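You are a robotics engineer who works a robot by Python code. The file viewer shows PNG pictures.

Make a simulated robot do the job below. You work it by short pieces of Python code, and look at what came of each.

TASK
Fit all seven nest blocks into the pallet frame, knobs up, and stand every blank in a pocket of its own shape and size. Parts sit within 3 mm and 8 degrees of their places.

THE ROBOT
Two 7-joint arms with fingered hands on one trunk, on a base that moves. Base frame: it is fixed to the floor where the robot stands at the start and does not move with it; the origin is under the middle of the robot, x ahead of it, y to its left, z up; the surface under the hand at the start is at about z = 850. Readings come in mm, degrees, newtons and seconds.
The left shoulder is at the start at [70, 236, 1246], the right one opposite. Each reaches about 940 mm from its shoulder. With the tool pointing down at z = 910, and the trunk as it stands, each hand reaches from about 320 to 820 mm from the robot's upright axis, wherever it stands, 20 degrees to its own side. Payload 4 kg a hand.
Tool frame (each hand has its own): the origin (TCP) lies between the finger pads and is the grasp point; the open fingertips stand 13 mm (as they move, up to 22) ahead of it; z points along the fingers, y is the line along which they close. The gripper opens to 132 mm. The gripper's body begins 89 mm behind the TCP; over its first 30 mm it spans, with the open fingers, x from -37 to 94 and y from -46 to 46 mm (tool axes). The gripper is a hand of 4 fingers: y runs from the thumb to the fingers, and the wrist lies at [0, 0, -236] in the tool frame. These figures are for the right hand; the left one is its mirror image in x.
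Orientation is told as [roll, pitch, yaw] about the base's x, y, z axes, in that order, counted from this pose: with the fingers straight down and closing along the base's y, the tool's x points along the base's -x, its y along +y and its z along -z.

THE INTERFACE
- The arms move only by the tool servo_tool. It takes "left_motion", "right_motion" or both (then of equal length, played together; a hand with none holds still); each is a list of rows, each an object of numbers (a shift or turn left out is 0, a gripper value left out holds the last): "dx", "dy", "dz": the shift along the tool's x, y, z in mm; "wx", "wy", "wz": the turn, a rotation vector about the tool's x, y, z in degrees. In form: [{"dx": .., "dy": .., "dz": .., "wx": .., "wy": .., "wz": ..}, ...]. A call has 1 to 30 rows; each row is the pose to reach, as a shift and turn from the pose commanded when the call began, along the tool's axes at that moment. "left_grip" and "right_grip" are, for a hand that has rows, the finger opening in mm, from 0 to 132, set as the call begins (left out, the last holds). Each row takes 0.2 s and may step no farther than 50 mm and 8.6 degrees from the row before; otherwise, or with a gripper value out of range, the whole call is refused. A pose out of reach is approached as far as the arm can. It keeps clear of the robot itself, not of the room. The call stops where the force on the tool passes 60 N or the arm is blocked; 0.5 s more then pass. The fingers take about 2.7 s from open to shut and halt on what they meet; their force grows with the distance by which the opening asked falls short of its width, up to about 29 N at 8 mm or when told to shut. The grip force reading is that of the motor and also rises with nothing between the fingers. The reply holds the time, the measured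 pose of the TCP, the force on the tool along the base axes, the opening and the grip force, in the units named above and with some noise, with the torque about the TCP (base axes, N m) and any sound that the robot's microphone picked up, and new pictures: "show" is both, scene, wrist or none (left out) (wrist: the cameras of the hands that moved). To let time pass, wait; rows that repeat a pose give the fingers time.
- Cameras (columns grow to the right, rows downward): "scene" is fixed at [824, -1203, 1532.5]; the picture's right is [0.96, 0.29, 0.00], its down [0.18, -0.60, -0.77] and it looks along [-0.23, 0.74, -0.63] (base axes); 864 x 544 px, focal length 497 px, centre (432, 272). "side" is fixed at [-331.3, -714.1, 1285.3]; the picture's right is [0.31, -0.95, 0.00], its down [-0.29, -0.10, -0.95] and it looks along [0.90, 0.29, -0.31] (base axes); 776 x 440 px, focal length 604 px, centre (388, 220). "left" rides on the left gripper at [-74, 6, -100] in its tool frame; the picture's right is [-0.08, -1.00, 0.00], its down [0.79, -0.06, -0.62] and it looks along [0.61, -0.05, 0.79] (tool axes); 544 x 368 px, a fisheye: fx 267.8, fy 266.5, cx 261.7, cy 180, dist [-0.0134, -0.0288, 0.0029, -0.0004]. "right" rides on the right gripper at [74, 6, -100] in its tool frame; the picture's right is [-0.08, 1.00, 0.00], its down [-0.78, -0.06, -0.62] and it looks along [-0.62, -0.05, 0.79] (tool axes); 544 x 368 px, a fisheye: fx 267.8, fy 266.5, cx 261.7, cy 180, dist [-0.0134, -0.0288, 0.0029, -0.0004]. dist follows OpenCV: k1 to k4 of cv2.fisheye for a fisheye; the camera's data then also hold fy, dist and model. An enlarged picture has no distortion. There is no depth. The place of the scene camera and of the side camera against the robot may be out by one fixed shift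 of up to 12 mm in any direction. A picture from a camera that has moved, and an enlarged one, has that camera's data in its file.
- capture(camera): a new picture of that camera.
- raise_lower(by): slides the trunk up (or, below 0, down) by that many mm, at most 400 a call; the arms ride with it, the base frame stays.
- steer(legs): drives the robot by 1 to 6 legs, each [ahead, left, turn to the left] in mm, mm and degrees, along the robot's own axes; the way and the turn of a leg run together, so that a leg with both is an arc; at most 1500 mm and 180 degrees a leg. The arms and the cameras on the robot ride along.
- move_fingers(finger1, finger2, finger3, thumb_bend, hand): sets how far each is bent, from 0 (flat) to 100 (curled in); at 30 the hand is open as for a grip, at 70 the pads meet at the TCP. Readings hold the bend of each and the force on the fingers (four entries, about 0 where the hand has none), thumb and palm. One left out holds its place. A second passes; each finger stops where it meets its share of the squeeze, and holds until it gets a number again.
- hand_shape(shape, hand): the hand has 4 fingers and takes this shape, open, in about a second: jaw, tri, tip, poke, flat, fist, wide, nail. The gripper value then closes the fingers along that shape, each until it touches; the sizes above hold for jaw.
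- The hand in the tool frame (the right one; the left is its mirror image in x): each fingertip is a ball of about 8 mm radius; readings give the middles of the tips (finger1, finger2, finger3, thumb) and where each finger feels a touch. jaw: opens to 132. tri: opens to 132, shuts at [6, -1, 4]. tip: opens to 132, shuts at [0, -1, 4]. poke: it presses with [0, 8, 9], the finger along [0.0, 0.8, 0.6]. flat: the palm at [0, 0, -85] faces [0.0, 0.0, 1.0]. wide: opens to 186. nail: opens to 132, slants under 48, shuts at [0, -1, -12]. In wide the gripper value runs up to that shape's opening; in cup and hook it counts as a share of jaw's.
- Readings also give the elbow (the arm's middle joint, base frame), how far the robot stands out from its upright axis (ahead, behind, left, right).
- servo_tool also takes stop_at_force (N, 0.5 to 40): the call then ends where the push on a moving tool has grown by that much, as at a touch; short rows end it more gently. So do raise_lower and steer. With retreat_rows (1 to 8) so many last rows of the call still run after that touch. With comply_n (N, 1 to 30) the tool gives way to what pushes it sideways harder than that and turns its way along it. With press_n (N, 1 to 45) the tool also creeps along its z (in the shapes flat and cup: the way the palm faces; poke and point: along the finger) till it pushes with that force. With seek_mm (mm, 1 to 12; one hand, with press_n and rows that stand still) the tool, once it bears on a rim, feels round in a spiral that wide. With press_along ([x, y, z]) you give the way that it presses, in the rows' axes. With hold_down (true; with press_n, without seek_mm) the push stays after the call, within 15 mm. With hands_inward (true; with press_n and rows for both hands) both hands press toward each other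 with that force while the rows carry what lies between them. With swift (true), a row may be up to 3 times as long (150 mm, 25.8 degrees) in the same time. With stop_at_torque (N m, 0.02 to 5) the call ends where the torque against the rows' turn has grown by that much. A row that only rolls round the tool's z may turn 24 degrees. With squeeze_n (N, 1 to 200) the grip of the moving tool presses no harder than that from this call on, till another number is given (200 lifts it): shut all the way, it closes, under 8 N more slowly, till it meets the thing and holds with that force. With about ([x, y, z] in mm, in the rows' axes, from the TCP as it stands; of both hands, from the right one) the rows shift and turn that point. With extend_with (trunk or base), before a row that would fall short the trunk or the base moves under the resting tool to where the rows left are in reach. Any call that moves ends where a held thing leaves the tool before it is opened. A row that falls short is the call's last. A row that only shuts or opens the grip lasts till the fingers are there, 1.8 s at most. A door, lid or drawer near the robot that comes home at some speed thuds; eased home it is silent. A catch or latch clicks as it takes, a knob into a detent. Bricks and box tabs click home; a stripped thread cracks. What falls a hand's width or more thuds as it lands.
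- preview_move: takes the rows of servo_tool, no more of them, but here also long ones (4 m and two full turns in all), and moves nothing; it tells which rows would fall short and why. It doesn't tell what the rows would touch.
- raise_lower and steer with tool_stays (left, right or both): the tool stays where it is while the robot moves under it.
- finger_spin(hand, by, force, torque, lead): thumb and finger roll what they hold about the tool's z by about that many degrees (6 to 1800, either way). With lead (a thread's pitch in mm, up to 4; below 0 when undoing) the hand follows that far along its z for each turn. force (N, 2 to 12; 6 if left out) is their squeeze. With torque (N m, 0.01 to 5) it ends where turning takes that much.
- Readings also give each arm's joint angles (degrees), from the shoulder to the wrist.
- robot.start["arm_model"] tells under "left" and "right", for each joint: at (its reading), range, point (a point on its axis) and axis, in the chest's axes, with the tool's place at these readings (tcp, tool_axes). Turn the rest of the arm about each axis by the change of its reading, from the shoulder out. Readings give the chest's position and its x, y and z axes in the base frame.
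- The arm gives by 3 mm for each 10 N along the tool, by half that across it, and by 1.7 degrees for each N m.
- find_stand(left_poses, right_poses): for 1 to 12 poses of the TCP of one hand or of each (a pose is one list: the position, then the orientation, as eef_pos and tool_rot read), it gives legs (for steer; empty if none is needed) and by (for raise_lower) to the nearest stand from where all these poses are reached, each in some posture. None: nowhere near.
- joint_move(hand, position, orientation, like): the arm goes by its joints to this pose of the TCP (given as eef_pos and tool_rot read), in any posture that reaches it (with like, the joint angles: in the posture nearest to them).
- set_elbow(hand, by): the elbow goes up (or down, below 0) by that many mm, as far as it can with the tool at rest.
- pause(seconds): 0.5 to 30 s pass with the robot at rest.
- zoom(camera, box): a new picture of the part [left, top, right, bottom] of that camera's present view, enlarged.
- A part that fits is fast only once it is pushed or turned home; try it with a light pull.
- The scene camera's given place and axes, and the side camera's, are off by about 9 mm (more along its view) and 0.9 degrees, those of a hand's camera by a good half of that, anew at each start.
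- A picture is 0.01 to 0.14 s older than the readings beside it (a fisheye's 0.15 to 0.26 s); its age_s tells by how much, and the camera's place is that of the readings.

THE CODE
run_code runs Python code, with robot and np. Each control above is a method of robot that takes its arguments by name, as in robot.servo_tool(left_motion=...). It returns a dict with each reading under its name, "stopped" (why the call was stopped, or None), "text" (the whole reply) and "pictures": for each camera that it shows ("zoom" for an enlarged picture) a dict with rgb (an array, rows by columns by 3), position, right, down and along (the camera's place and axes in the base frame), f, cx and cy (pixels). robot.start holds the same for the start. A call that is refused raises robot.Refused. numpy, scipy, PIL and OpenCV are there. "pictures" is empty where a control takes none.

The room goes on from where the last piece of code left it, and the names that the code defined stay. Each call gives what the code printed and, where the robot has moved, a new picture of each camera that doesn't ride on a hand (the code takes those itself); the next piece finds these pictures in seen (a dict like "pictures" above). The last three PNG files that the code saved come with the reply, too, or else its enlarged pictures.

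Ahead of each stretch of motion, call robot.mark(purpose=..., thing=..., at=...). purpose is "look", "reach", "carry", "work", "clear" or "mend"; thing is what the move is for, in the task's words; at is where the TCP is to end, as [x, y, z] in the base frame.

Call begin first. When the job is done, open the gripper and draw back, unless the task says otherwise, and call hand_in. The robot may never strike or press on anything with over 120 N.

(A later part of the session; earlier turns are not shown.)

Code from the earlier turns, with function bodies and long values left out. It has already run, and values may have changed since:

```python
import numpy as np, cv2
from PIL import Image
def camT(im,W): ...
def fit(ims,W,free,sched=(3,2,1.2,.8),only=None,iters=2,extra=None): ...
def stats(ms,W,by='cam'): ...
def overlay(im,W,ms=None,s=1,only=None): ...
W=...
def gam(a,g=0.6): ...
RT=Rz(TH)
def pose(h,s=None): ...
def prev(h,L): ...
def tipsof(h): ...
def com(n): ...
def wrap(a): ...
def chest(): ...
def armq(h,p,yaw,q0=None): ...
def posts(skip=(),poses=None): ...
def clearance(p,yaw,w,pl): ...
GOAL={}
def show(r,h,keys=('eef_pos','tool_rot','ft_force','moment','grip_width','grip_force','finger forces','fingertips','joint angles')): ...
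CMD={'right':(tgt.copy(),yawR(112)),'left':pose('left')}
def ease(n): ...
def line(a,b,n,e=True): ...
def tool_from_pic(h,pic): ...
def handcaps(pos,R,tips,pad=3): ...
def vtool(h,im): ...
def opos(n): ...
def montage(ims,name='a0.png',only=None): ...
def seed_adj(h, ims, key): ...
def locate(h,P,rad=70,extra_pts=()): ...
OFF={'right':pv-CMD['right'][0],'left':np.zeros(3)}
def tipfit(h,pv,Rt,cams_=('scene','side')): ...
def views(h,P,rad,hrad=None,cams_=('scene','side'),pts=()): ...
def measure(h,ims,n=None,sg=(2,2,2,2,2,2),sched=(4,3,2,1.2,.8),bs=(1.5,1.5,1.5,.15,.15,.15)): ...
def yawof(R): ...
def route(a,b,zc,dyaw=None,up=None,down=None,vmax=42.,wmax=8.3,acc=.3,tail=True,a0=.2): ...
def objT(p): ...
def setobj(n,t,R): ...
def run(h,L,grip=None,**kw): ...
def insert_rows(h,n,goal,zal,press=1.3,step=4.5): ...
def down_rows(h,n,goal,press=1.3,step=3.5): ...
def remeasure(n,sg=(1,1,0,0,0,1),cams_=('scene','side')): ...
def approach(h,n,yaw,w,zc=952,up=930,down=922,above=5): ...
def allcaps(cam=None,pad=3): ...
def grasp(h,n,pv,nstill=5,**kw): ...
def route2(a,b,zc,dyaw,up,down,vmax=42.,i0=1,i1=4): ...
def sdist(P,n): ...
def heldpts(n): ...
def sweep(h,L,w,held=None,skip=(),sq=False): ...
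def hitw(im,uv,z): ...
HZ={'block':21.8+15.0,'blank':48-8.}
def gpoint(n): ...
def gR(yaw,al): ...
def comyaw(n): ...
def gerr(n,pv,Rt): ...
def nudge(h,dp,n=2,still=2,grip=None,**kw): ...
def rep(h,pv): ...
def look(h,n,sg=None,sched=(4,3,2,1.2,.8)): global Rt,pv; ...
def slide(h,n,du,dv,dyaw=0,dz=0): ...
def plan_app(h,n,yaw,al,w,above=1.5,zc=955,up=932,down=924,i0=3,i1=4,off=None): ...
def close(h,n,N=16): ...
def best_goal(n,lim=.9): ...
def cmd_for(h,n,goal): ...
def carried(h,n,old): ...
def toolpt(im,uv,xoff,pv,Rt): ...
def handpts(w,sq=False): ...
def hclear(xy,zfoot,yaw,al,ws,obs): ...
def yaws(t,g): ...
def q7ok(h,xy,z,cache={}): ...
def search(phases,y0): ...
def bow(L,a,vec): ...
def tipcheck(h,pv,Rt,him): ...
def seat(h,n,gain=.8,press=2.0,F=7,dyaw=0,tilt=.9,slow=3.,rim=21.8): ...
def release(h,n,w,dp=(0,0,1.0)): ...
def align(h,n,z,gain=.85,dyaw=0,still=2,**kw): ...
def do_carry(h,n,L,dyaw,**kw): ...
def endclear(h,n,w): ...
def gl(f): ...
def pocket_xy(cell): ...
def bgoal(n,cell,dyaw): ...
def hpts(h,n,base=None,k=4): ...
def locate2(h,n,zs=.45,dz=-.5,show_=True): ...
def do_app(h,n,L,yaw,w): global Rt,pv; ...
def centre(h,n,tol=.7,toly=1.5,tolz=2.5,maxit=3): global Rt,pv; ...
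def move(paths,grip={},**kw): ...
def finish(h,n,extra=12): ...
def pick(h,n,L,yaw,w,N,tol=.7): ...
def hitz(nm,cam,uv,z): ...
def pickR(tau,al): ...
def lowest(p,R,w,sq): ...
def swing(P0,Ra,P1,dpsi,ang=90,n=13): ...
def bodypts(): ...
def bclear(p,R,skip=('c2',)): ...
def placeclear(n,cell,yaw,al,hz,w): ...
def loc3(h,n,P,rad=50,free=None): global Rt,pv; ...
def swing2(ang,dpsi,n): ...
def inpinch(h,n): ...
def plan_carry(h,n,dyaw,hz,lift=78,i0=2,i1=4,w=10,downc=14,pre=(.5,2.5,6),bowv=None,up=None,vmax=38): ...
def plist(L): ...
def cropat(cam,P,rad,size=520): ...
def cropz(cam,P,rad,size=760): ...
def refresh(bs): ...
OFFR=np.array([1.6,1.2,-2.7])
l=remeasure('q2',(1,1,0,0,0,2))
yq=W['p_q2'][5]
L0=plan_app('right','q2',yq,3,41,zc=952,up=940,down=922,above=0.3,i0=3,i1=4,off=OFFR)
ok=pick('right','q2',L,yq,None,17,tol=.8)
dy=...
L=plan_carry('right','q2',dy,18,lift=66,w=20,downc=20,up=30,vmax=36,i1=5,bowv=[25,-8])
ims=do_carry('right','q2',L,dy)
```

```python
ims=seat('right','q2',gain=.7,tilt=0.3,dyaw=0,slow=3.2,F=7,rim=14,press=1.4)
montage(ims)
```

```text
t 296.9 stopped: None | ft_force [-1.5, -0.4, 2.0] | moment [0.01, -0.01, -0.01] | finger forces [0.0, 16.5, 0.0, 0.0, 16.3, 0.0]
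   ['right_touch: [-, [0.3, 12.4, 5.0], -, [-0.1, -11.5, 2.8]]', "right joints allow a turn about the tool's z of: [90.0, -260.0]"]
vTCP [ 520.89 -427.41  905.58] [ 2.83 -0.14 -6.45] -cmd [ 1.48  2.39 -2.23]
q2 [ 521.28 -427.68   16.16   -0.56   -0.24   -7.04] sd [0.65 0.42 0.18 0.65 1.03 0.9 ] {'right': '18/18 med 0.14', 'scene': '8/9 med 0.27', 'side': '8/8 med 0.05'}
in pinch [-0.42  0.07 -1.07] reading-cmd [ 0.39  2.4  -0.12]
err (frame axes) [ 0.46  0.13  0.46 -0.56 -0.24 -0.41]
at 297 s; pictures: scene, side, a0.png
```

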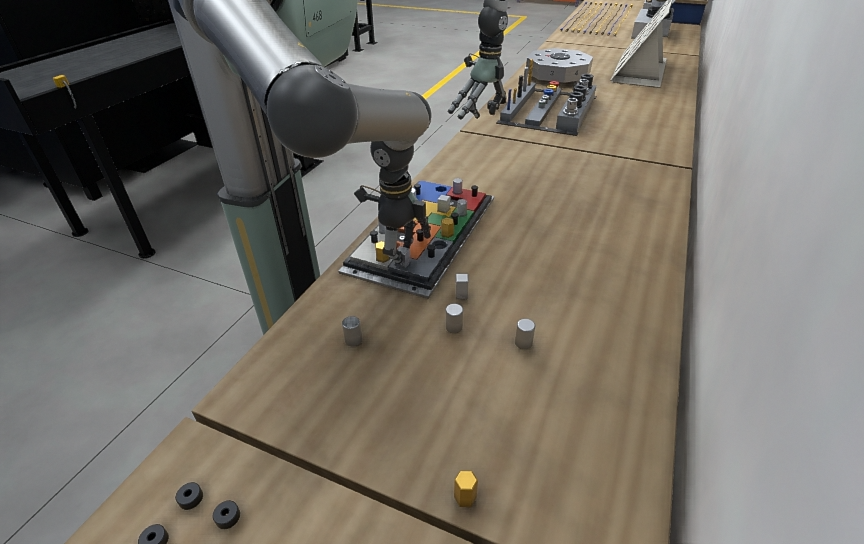

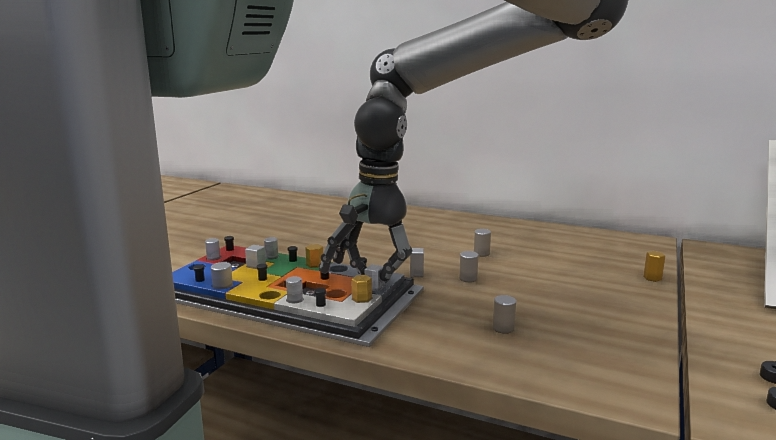

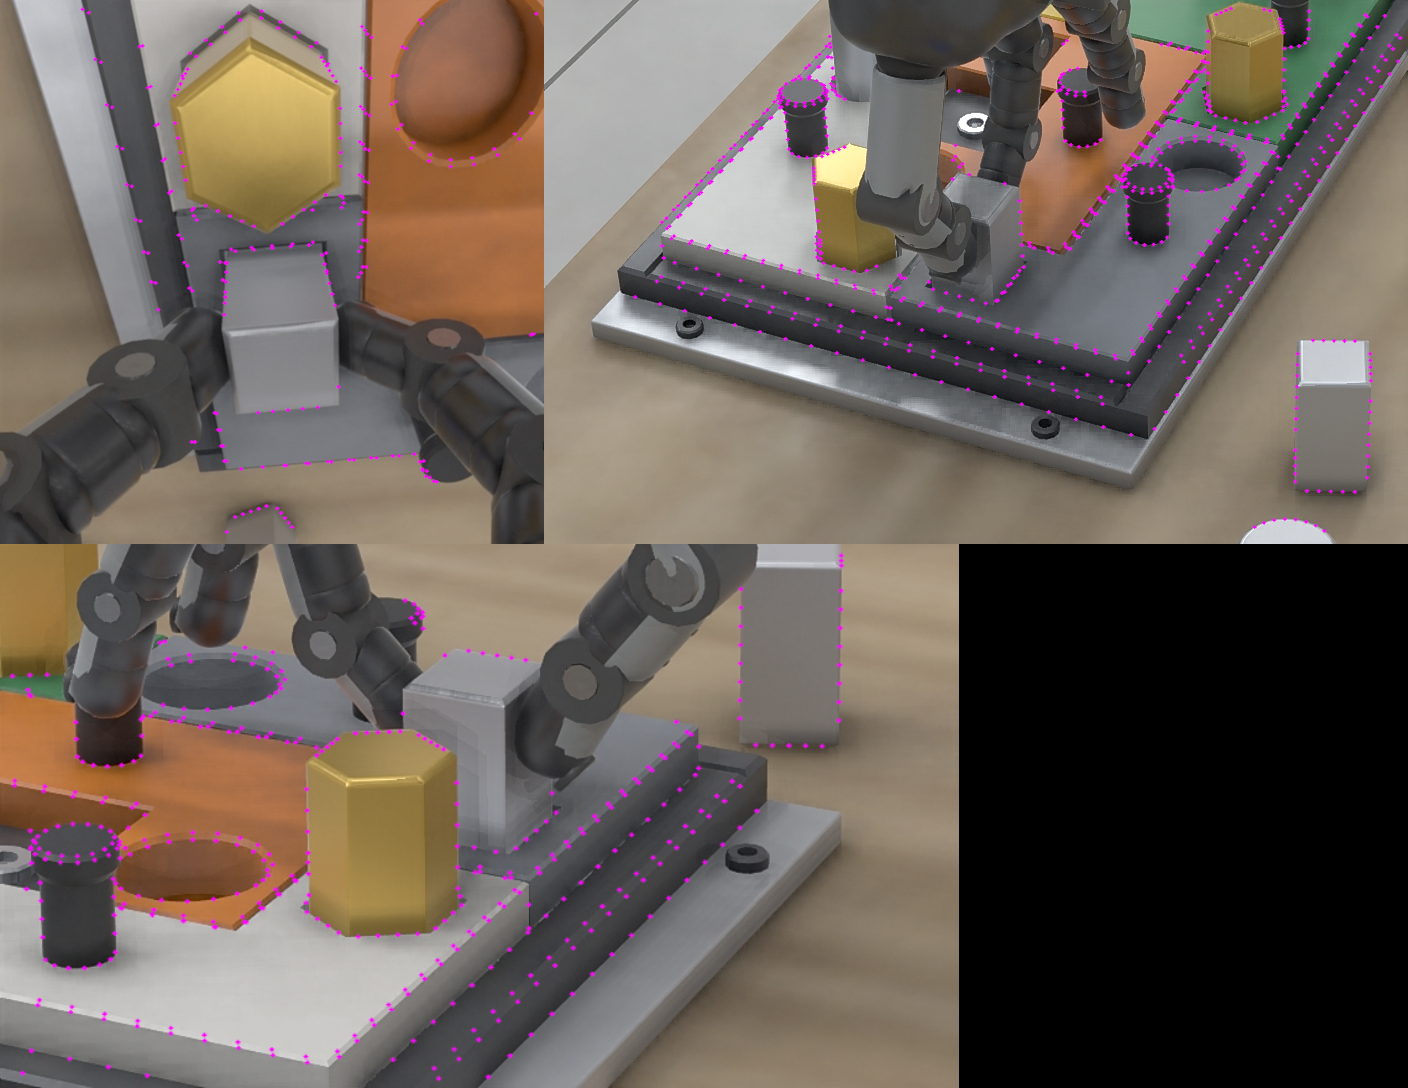

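```python
finish('right','q2',11)
OFFR=np.array([1.4,1.2,-2.8])
l=remeasure('h2',(1,1,0,0,0,2))
yq=W['p_h2'][5]
L=plan_app('right','h2',yq,3,43,zc=955,up=940,down=922,above=0.0,i0=3,i1=4,off=OFFR)
plist(L);montage(l)
```

```text
t 298.2 stopped: None | ft_force [0.7, 0.4, 0.1] | grip_width 36.6 | finger forces [0.1, 0.1, 0.0, 0.0, 0.0, 0.0]
   ["right joints allow a turn about the tool's z of: [90.0, -260.0]"]
h2 now [ 767.73 -866.22    0.      0.      0.     15.5 ] vs goal [ 256.78 -764.12  -15.7     0.      0.     21.79] {'scene': '44/46 med 0.08', 'side': '46/46 med 0.03'}
rows 20 turn 22 [(7.9, 'h2', 'hand', 16), (8.2, 'q2', 'hand', 0), (17.1, 'orange', 'hand', 0), (18.7, 'gray', 'hand', 0)] every row is in reach
(519,-430,917|-6) (519,-430,936|-6) (530,-448,954|-6) (550,-484,955|-6) (570,-520,955|-4) (590,-555,955|-2) (610,-591,955|-0) (631,-627,955|2) (651,-662,955|4) (671,-698,955|6) (691,-734,955|8) (711,-769,955|10) (731,-805,955|12) (751,-841,952|14) (765,-865,934|15) (767,-867,912|16) (767,-867,899|16) (767,-867,895|16) (767,-867,893|16) (767,-867,893|16)
at 298 s; pictures: scene, side, a0.png
```

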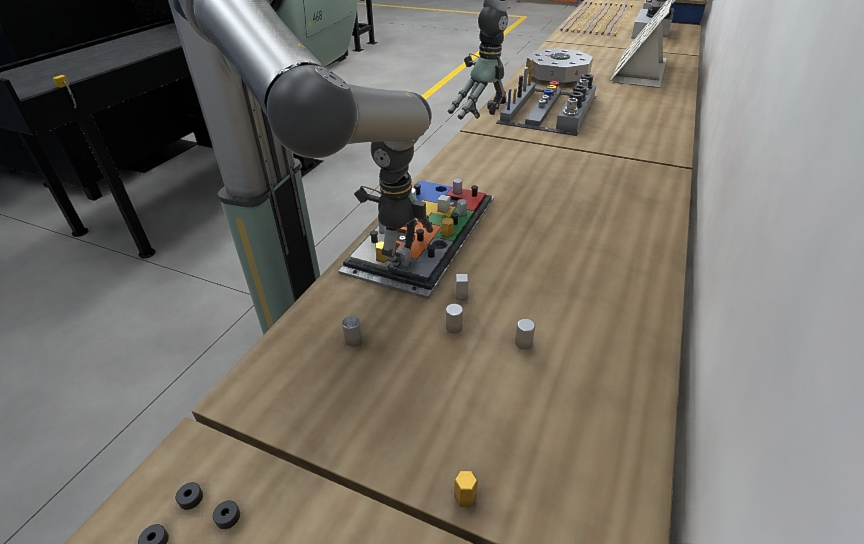

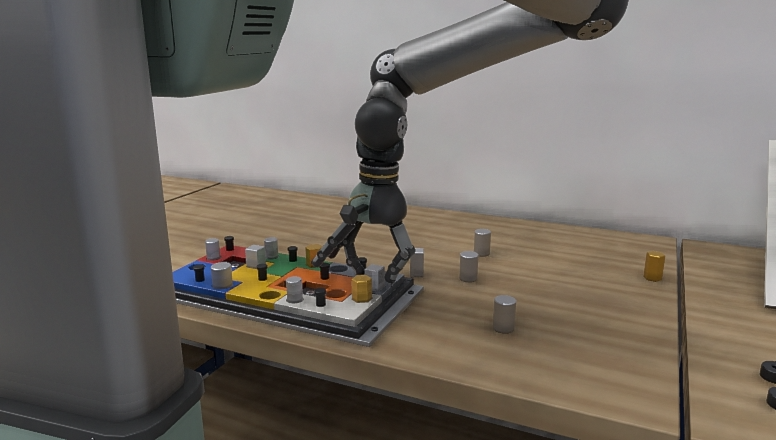

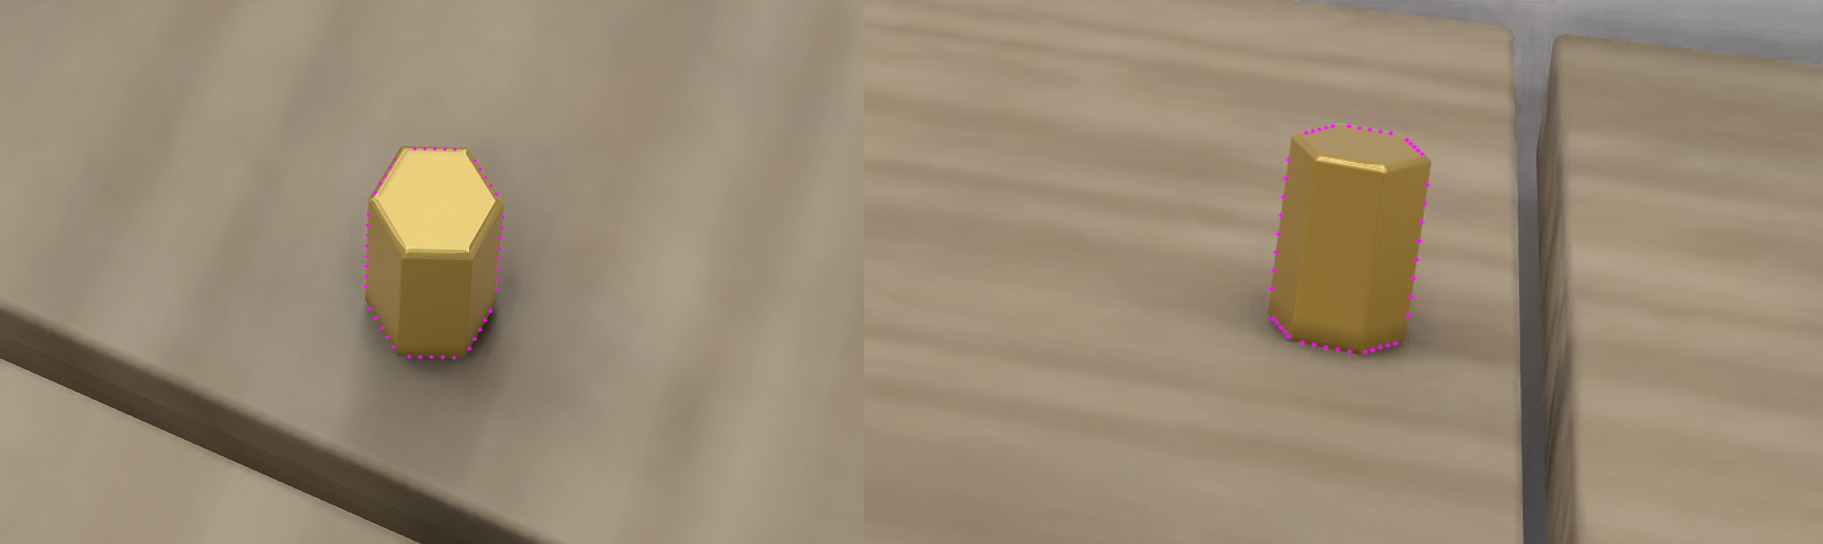

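```python
HZ['blank']=35.5
L=plan_app('right','h2',yq,3,43,zc=955,up=940,down=922,above=0.0,i0=3,i1=4,off=OFFR)
ok=pick('right','h2',L,yq,43,20,tol=.8)
if ok:
    inpinch('right','h2')
    W['p_h2'][2:5]=0; dy=bgoal('h2',(1,7),-22)
    L=plan_carry('right','h2',dy,19,lift=82,w=23,downc=34,up=45,vmax=45,i1=5)
    plist(L);endclear('right','h2',(23,38))
```

```text
rows 20 turn 22 [(7.9, 'h2', 'hand', 16), (8.2, 'q2', 'hand', 0), (17.1, 'orange', 'hand', 0), (18.7, 'gray', 'hand', 0)] every row is in reach
t 303.3 stopped: None | eef_pos [765.6, -866.5, 889.5] | ft_force [-0.3, 0.0, 0.5] | grip_width 43.3 | joint angles [73.2, 37.7, -133.6, 19.3, -51.2, 44.9, -13.3]
   ["right joints allow a turn about the tool's z of: [180.0, -170.0]"]
vTCP [ 767.42 -865.72  887.63] [ 3.02 -0.04 15.4 ] -cmd [ 0.86  1.76 -4.17] -reading [ 1.82  0.78 -1.87] sd [0.22 0.11 0.29] ['c6'] {'right': '55/58 med 0.20'}
in pinch [-0.37 -0.61 -1.4 ]
t 305.0 stopped: None | ft_force [-0.3, -0.7, 0.5] | grip_width 22.2 | grip_force 19.7 | finger forces [0.0, 18.4, 0.0, 0.1, 18.6, 0.1] | fingertips [[23.1, 89.5, -2.0], [0.0, 18.2, 5.4], [-22.7, 93.3, -4.0], [-0.6, -20.4, 3.2]]
   ['right_touch: [-, [-0.6, 13.6, 6.1], -, [0.4, -13.8, 2.5]]', "right joints allow a turn about the tool's z of: [180.0, -170.0]"]
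vTCP [ 766.86 -865.6   886.91] [ 3.01  0.04 15.38] -cmd [ 0.31  1.88 -4.88]
h2 [ 766.62 -866.04    0.43    0.12   -0.22   15.13] sd [1.01 0.21 0.39 0.4  0.62 0.96] {'right': '30/30 med 0.06', 'side': '37/38 med 0.09'}
in pinch [ 0.3  -0.39 -2.53] reading-cmd [-0.85  0.58 -2.8 ]
err (frame axes) [ 340.38 -730.14  -15.27    0.12   -0.22   21.42]
pinch at 32.99 above the foot; lateral 0.28 along the pinch 0.52 tilt [ 0.12 -0.22]
rows 29 turn -21 [(5.0, 'blue', 'held', 27), (9.7, 'red', 'held', 27), (18.3, 'frame', 'held', 27), (18.4, 'c1', 'held', 24)] every row is in reach
(767,-867,892|16) (767,-867,894|16) (767,-867,898|16) (767,-867,906|15) (767,-867,926|14) (765,-861,956|13) (752,-825,974|12) (738,-783,974|11) (724,-740,974|10) (710,-698,974|9) (696,-655,974|8) (681,-613,974|6) (667,-571,974|5) (653,-528,974|4) (639,-486,974|3) (624,-443,974|2) (610,-401,974|1) (596,-358,974|-0) (582,-316,974|-1) (568,-273,974|-3) (553,-231,974|-4) (539,-188,974|-5) (525,-146,974|-6) (513,-110,969|-6) (511,-104,947|-6) (511,-104,933|-6) (511,-104,928|-6) (511,-104,926|-6) (511,-104,926|-6)
clearance at the end [[(7.6, 'blue'), (18.3, 'frame')], [(7.1, 'blue'), (18.7, 'frame')]]
at 305 s; pictures: scene, side, a0.png
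```

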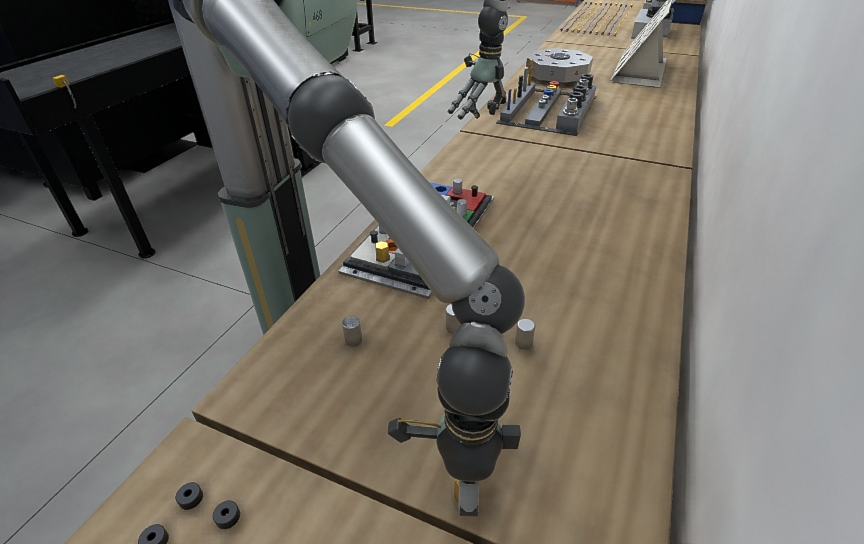

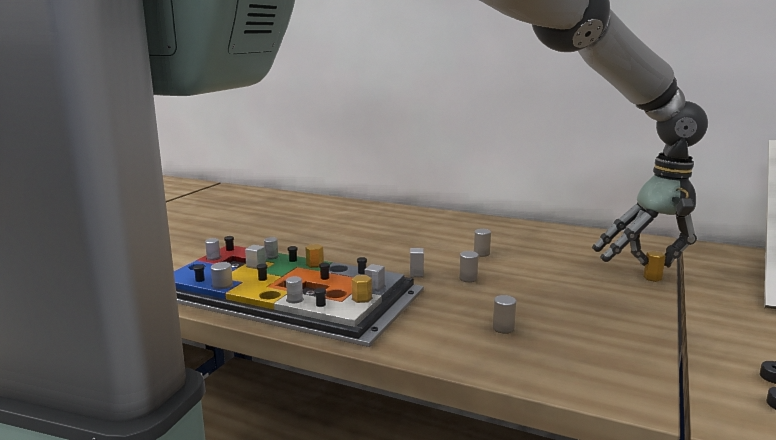

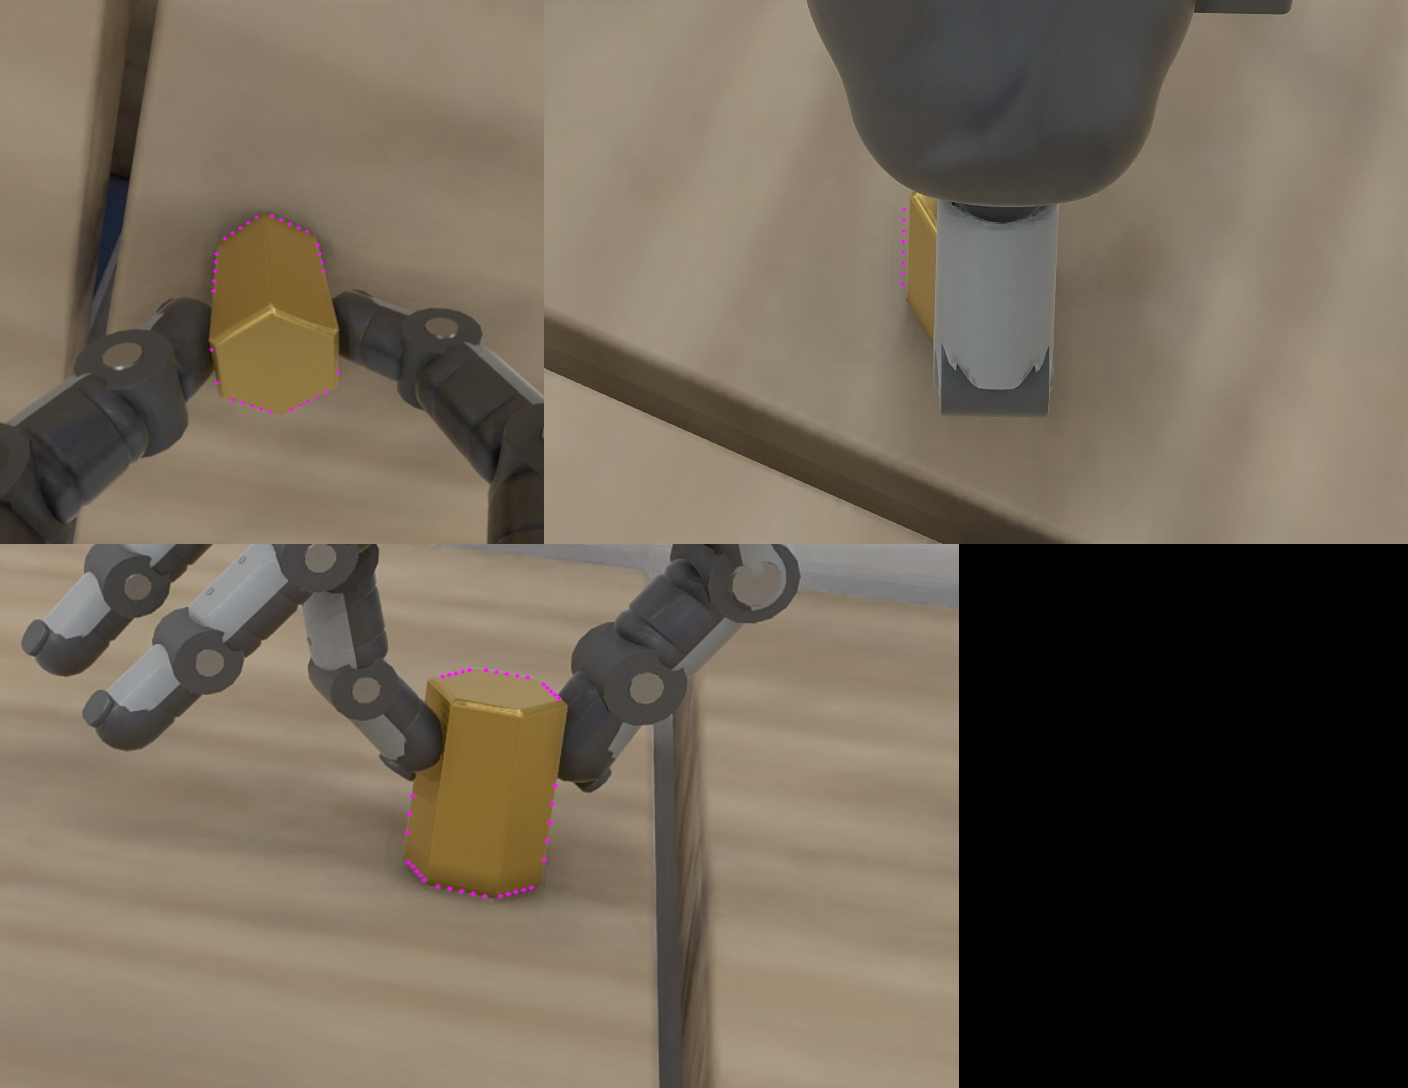

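```python
W['p_h2'][:2]=[767.3,-866.1];W['p_h2'][5]=15.35;OFF['right']=np.array([1.0,1.85,-4.5]);dy=bgoal('h2',(1,7),-22)
L=plan_carry('right','h2',dy,19,lift=82,w=23,downc=34,up=45,vmax=45,i1=5,pre=(.5,2.5,6,11))
plist(L)
ims=do_carry('right','h2',L,dy);inpinch('right','h2');endclear('right','h2',(23,38))
montage(ims)
```

```text
rows 30 turn -22 [(5.0, 'blue', 'held', 28), (9.8, 'red', 'held', 28), (18.4, 'c1', 'held', 25), (18.4, 'frame', 'held', 28)] every row is in reach
(767,-867,892|16) (767,-867,894|16) (767,-867,898|16) (767,-867,903|16) (767,-867,911|15) (767,-867,931|14) (764,-859,960|13) (751,-821,974|12) (737,-779,974|11) (723,-737,974|10) (708,-694,974|9) (694,-652,974|8) (680,-610,974|6) (666,-568,974|5) (652,-526,974|4) (638,-483,974|3) (623,-441,974|2) (609,-399,974|1) (595,-357,974|-0) (581,-314,974|-2) (567,-272,974|-3) (552,-230,974|-4) (538,-188,974|-5) (524,-145,974|-6) (512,-110,969|-6) (510,-104,947|-6) (510,-104,933|-6) (510,-104,928|-6) (510,-104,926|-6) (510,-104,926|-6)
t 311.9 stopped: None | eef_pos [510.9, -101.8, 924.7] | tool_rot [3.0, 0.2, -6.2] | ft_force [0.2, 0.0, -2.0] | grip_width 22.3 | finger forces [0.0, 18.1, 0.0, 0.1, 18.1, 0.1] | joint angles [80.2, -16.3, -111.6, 92.2, -68.5, -11.5, 114.3]
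   ['right_touch: [-, [-0.5, 13.0, 4.9], -, [0.4, -14.4, 3.0]]', "right joints allow a turn about the tool's z of: [60.0, -290.0]"]
vTCP [510.71 -99.76 924.35] [ 3.15  0.   -6.2 ] -cmd [ 0.53  4.21 -2.14]
h2 [ 510.85 -100.16   35.52   -0.51    2.07   -6.25] sd [0.17 0.22 0.18 0.41 0.44 0.96] {'right': '28/34 med 0.16', 'scene': '20/33 med 0.37', 'side': '0/3 med 0.95'}
in pinch [-1.63 -0.05 -0.15] reading-cmd [ 0.72  2.17 -1.8 ]
err (frame axes) [-0.18  2.29 19.82 -0.51  2.07  0.09]
pinch at 35.3 above the foot; lateral -1.62 along the pinch 0.07 tilt [-0.51  2.07]
clearance at the end [[(9.1, 'blue'), (20.6, 'frame')], [(8.6, 'blue'), (21.0, 'frame')]]
at 312 s; pictures: scene, side, a0.png
```

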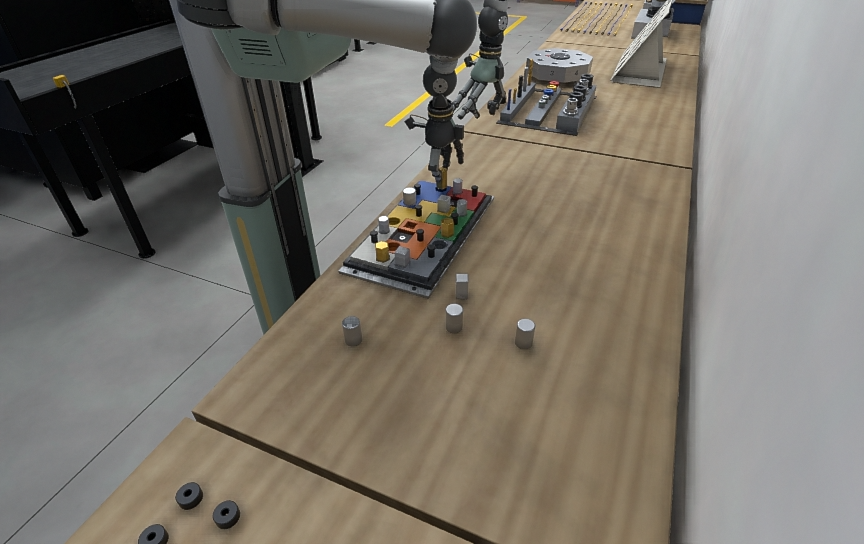

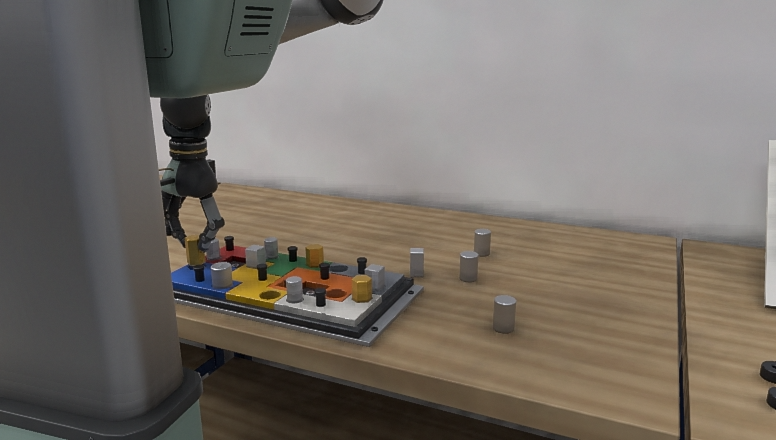

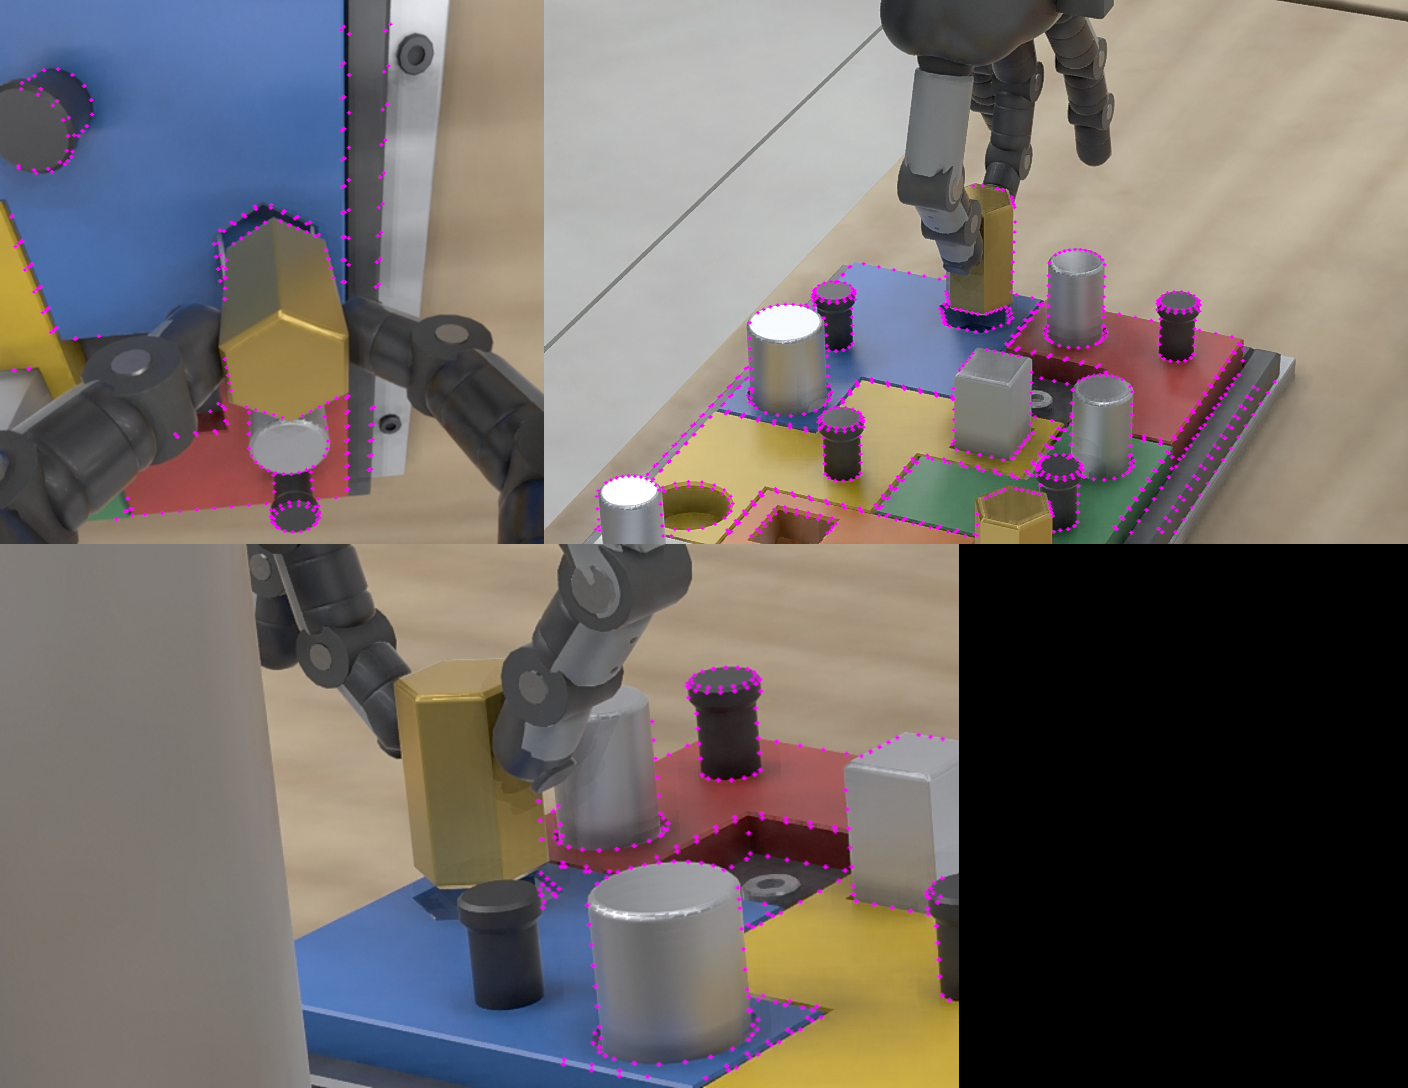

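```python
ims=views('right',opos('h2')+[0,0,15],45,60)
pp,RR=pose('right')
for i in ims:
    if i['cam']=='side': i['caps']=handcaps(pp,RR,tipsof('right'))
pv,Rt,ms=measure('right',ims,'h2',(2,2,2,2,2,2),(3,2,1.2,.8,.6));OFF['right']=pv-CMD['right'][0]
e=W['p_h2']-GOAL['h2'];e[:2]=(RT.T@np.r_[e[:2],0])[:2];print('err',e);inpinch('right','h2')
montage(ims)
```

```text
vTCP [510.68 -99.74 924.47] [ 3.14  0.05 -6.2 ] -cmd [ 0.5   4.23 -2.03]
h2 [ 511.54 -101.62   36.02   -2.54    0.68   -6.97] sd [0.17 0.2  0.12 0.4  0.4  0.84] {'right': '25/35 med 0.12', 'scene': '18/33 med 0.31', 'side': '27/35 med 0.20'}
err [ 0.67  0.92 20.32 -2.54  0.68 -0.62]
pinch at 34.99 above the foot; lateral -1.51 along the pinch 0.32 tilt [-2.54  0.68]
at 312 s; pictures: a0.png
```

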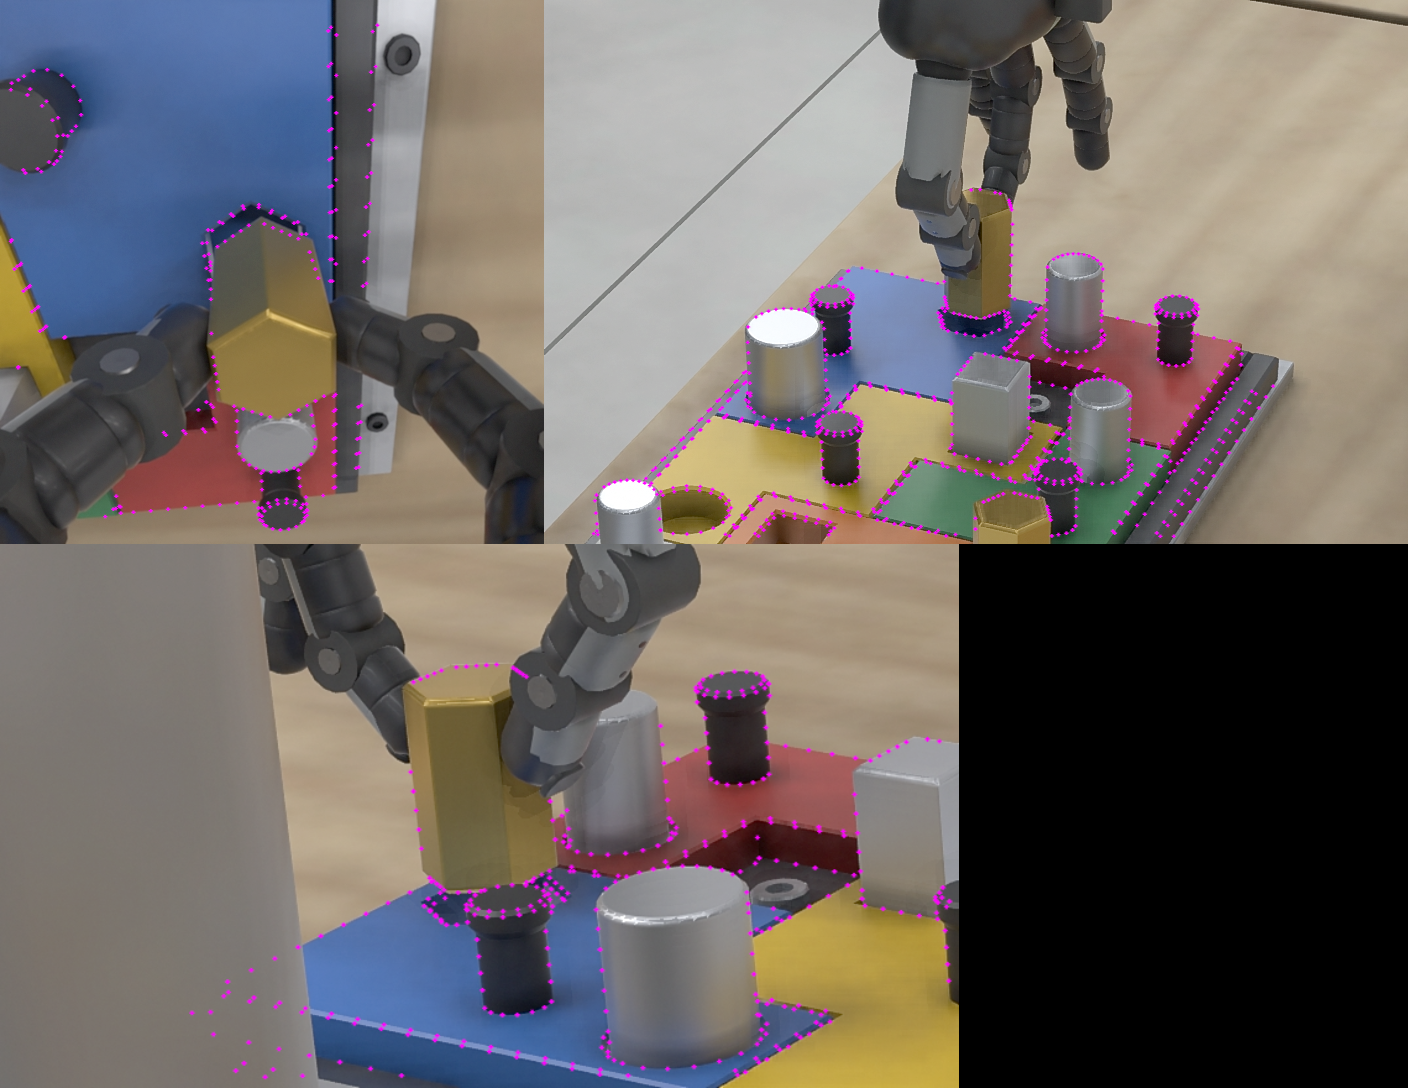

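```python
def multi(h,n,ims,starts):
    best=[]
    for s in starts:
        W['p_'+n]=np.array(s,float)
        free={'p_'+n:(W['p_'+n].copy(),np.array([3,3,3,3,3,2.]))}
        ms,sd=fit(ims,W,free,(3,2,1.2,.8,.6),only=[n])
        print(np.round(W['p_'+n],2),stats(ms,W));best.append((len(ms),W['p_'+n].copy()))
    return best
p0_=W['p_h2'].copy()
ims=views('right',opos('h2')+[0,0,22],30,42)
for i in ims:
    if i['cam']=='side': i['caps']=handcaps(pp,RR,tipsof('right'))
pv,Rt,ms=measure('right',ims,None)
res_=multi('right','h2',ims,[p0_,p0_+[1,0,0,0,0,0],p0_+[1.5,-1,0,0,-2,0],p0_+[0,1,0,2,0,0],p0_+[1,1,0,1,-2,0],p0_+[2,0,0,0,-3,0]])
W['p_h2']=res_[0][1]
def ovcrop(im,P,rad,size=620):
    A=gam(overlay(im,W));c=camT(im,W);q=c[1].T@(np.array(P,float)-c[0]);u=c[3]+c[2]*q[0]/q[2];v=c[4]+c[2]*q[1]/q[2];hh=rad*c[2]/q[2]
    return np.array(Image.fromarray(A).crop((int(u-hh),int(v-hh),int(u+hh),int(v+hh))).resize((size,size),Image.LANCZOS))
Image.fromarray(np.hstack([ovcrop(i,opos('h2')+[0,0,20],40) for i in ims])).save('a0.png')
```

```text
vTCP [510.93 -99.89 924.12] [ 3.22  0.11 -6.3 ] -cmd [ 0.75  4.08 -2.38]
[ 511.54 -101.46   36.1    -1.71    0.55   -7.08] {'right': '20/34 med 0.21', 'scene': '21/34 med 0.27', 'side': '28/35 med 0.15'}
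[ 511.52 -101.72   36.12   -2.73    0.54   -7.14] {'right': '25/35 med 0.13', 'scene': '21/33 med 0.31', 'side': '26/35 med 0.23'}
[ 511.57 -101.48   36.09   -1.77    0.5    -7.04] {'right': '19/34 med 0.22', 'scene': '21/34 med 0.23', 'side': '28/35 med 0.15'}
[ 511.56 -101.45   36.07   -1.72    0.52   -6.96] {'right': '19/34 med 0.21', 'scene': '21/34 med 0.23', 'side': '29/35 med 0.16'}
[ 511.54 -101.69   36.12   -2.7     0.49   -7.13] {'right': '25/35 med 0.13', 'scene': '20/33 med 0.29', 'side': '26/35 med 0.21'}
[ 511.58 -101.46   36.11   -1.77    0.45   -7.05] {'right': '19/34 med 0.24', 'scene': '21/34 med 0.24', 'side': '27/35 med 0.15'}
at 312 s; pictures: a0.png
```

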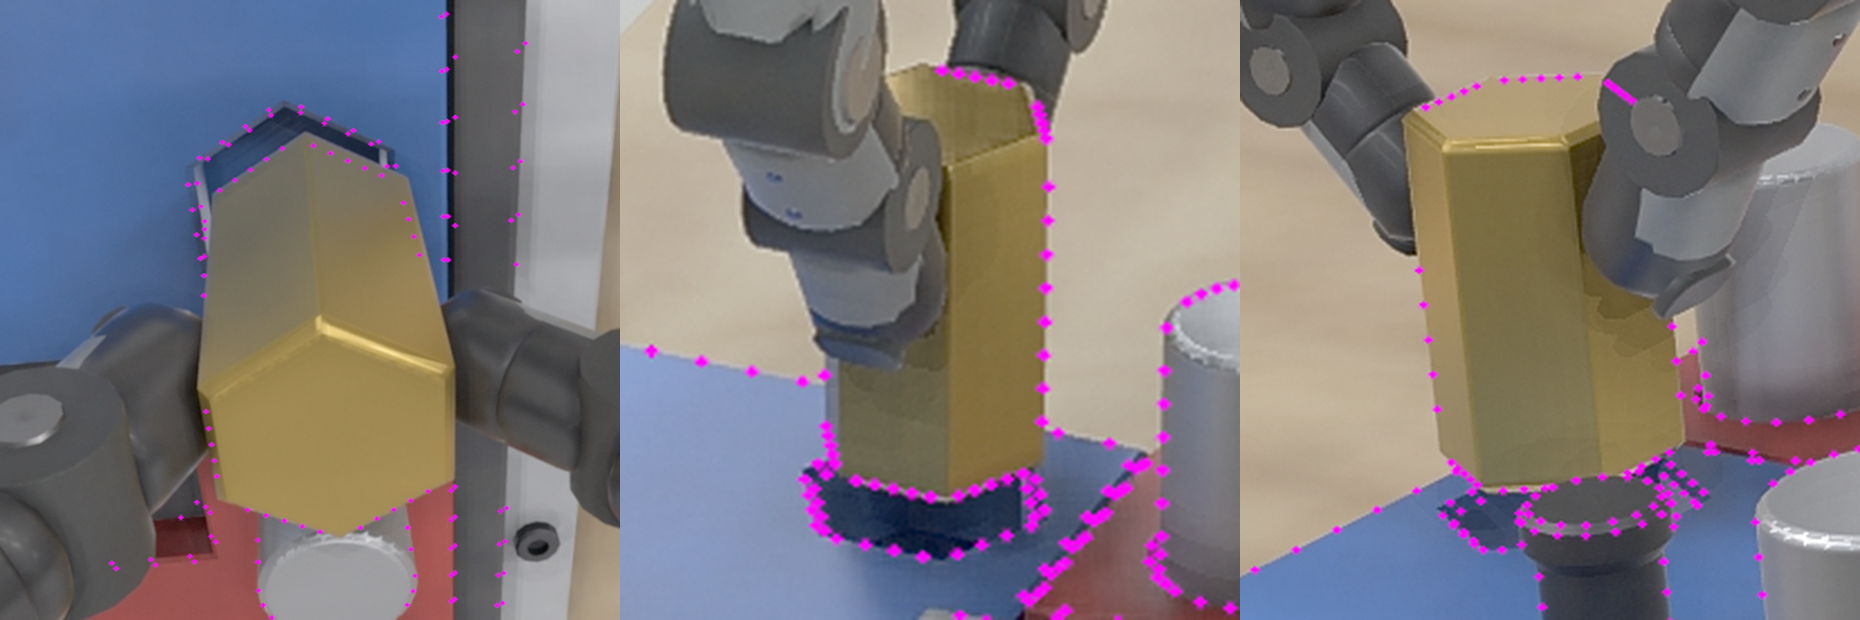

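```python
res_=multi('right','h2',ims[1:],[p0_,p0_+[0,1,0,2,0,0],p0_+[-.7,1.4,-.5,2,1.4,0]])
print('hand only:');multi('right','h2',ims[:1],[[510.85,-100.16,35.5,-.5,2,-6.3]])
W['p_h2']=res_[1][1]
e=W['p_h2']-GOAL['h2'];e[:2]=(RT.T@np.r_[e[:2],0])[:2];print('err',e, [i['pic'].get('age_s') for i in ims])
```

```text
[ 511.67 -101.3    36.1    -1.17    0.32   -6.69] {'scene': '20/34 med 0.20', 'side': '28/35 med 0.12'}
[ 511.63 -101.18   36.12   -0.75    0.44   -6.66] {'scene': '21/34 med 0.20', 'side': '28/34 med 0.10'}
[ 511.61 -101.17   36.12   -0.7     0.52   -6.69] {'scene': '21/34 med 0.21', 'side': '28/34 med 0.09'}
hand only:
[510.01 -99.88  37.96   0.24   0.12  -6.53] {'right': '37/37 med 0.03'}
err [ 0.71  1.37 20.42 -0.75  0.44 -0.32] [0.181, 0.088, 0.087]
at 312 s; pictures: none, as the robot has not moved
```

```python
W['p_h2']=np.array([511.5,-100.8,36.1,-.5,.4,-6.5])
ims=seat('right','h2',gain=.88,tilt=0,dyaw=0,slow=3.2,F=7,rim=14,press=1.4)
montage(ims)
```

```text
t 314.5 stopped: None | ft_force [1.0, 0.7, 0.4] | moment [0.03, 0.04, 0.01] | finger forces [0.0, 19.8, 0.0, 0.0, 18.2, 0.0]
   ['right_touch: [-, [0.1, 13.0, 4.9], -, [0.2, -14.1, 2.7]]', "right joints allow a turn about the tool's z of: [70.0, -290.0]"]
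vTCP [ 510.79 -103.11  903.61] [ 3.27  0.01 -6.26] -cmd [ 1.25  2.32 -1.08]
h2 [ 510.6  -103.01   16.61   -0.08    0.56   -6.16] sd [0.6  0.47 0.22 0.86 0.98 1.34] {'right': '16/17 med 0.10', 'scene': '15/16 med 0.14'}
in pinch [-0.35  0.13 -1.98] reading-cmd [0.56 2.23 0.1 ]
err (frame axes) [-0.11 -0.57  0.91 -0.08  0.56  0.19]
at 315 s; pictures: scene, side, a0.png
```

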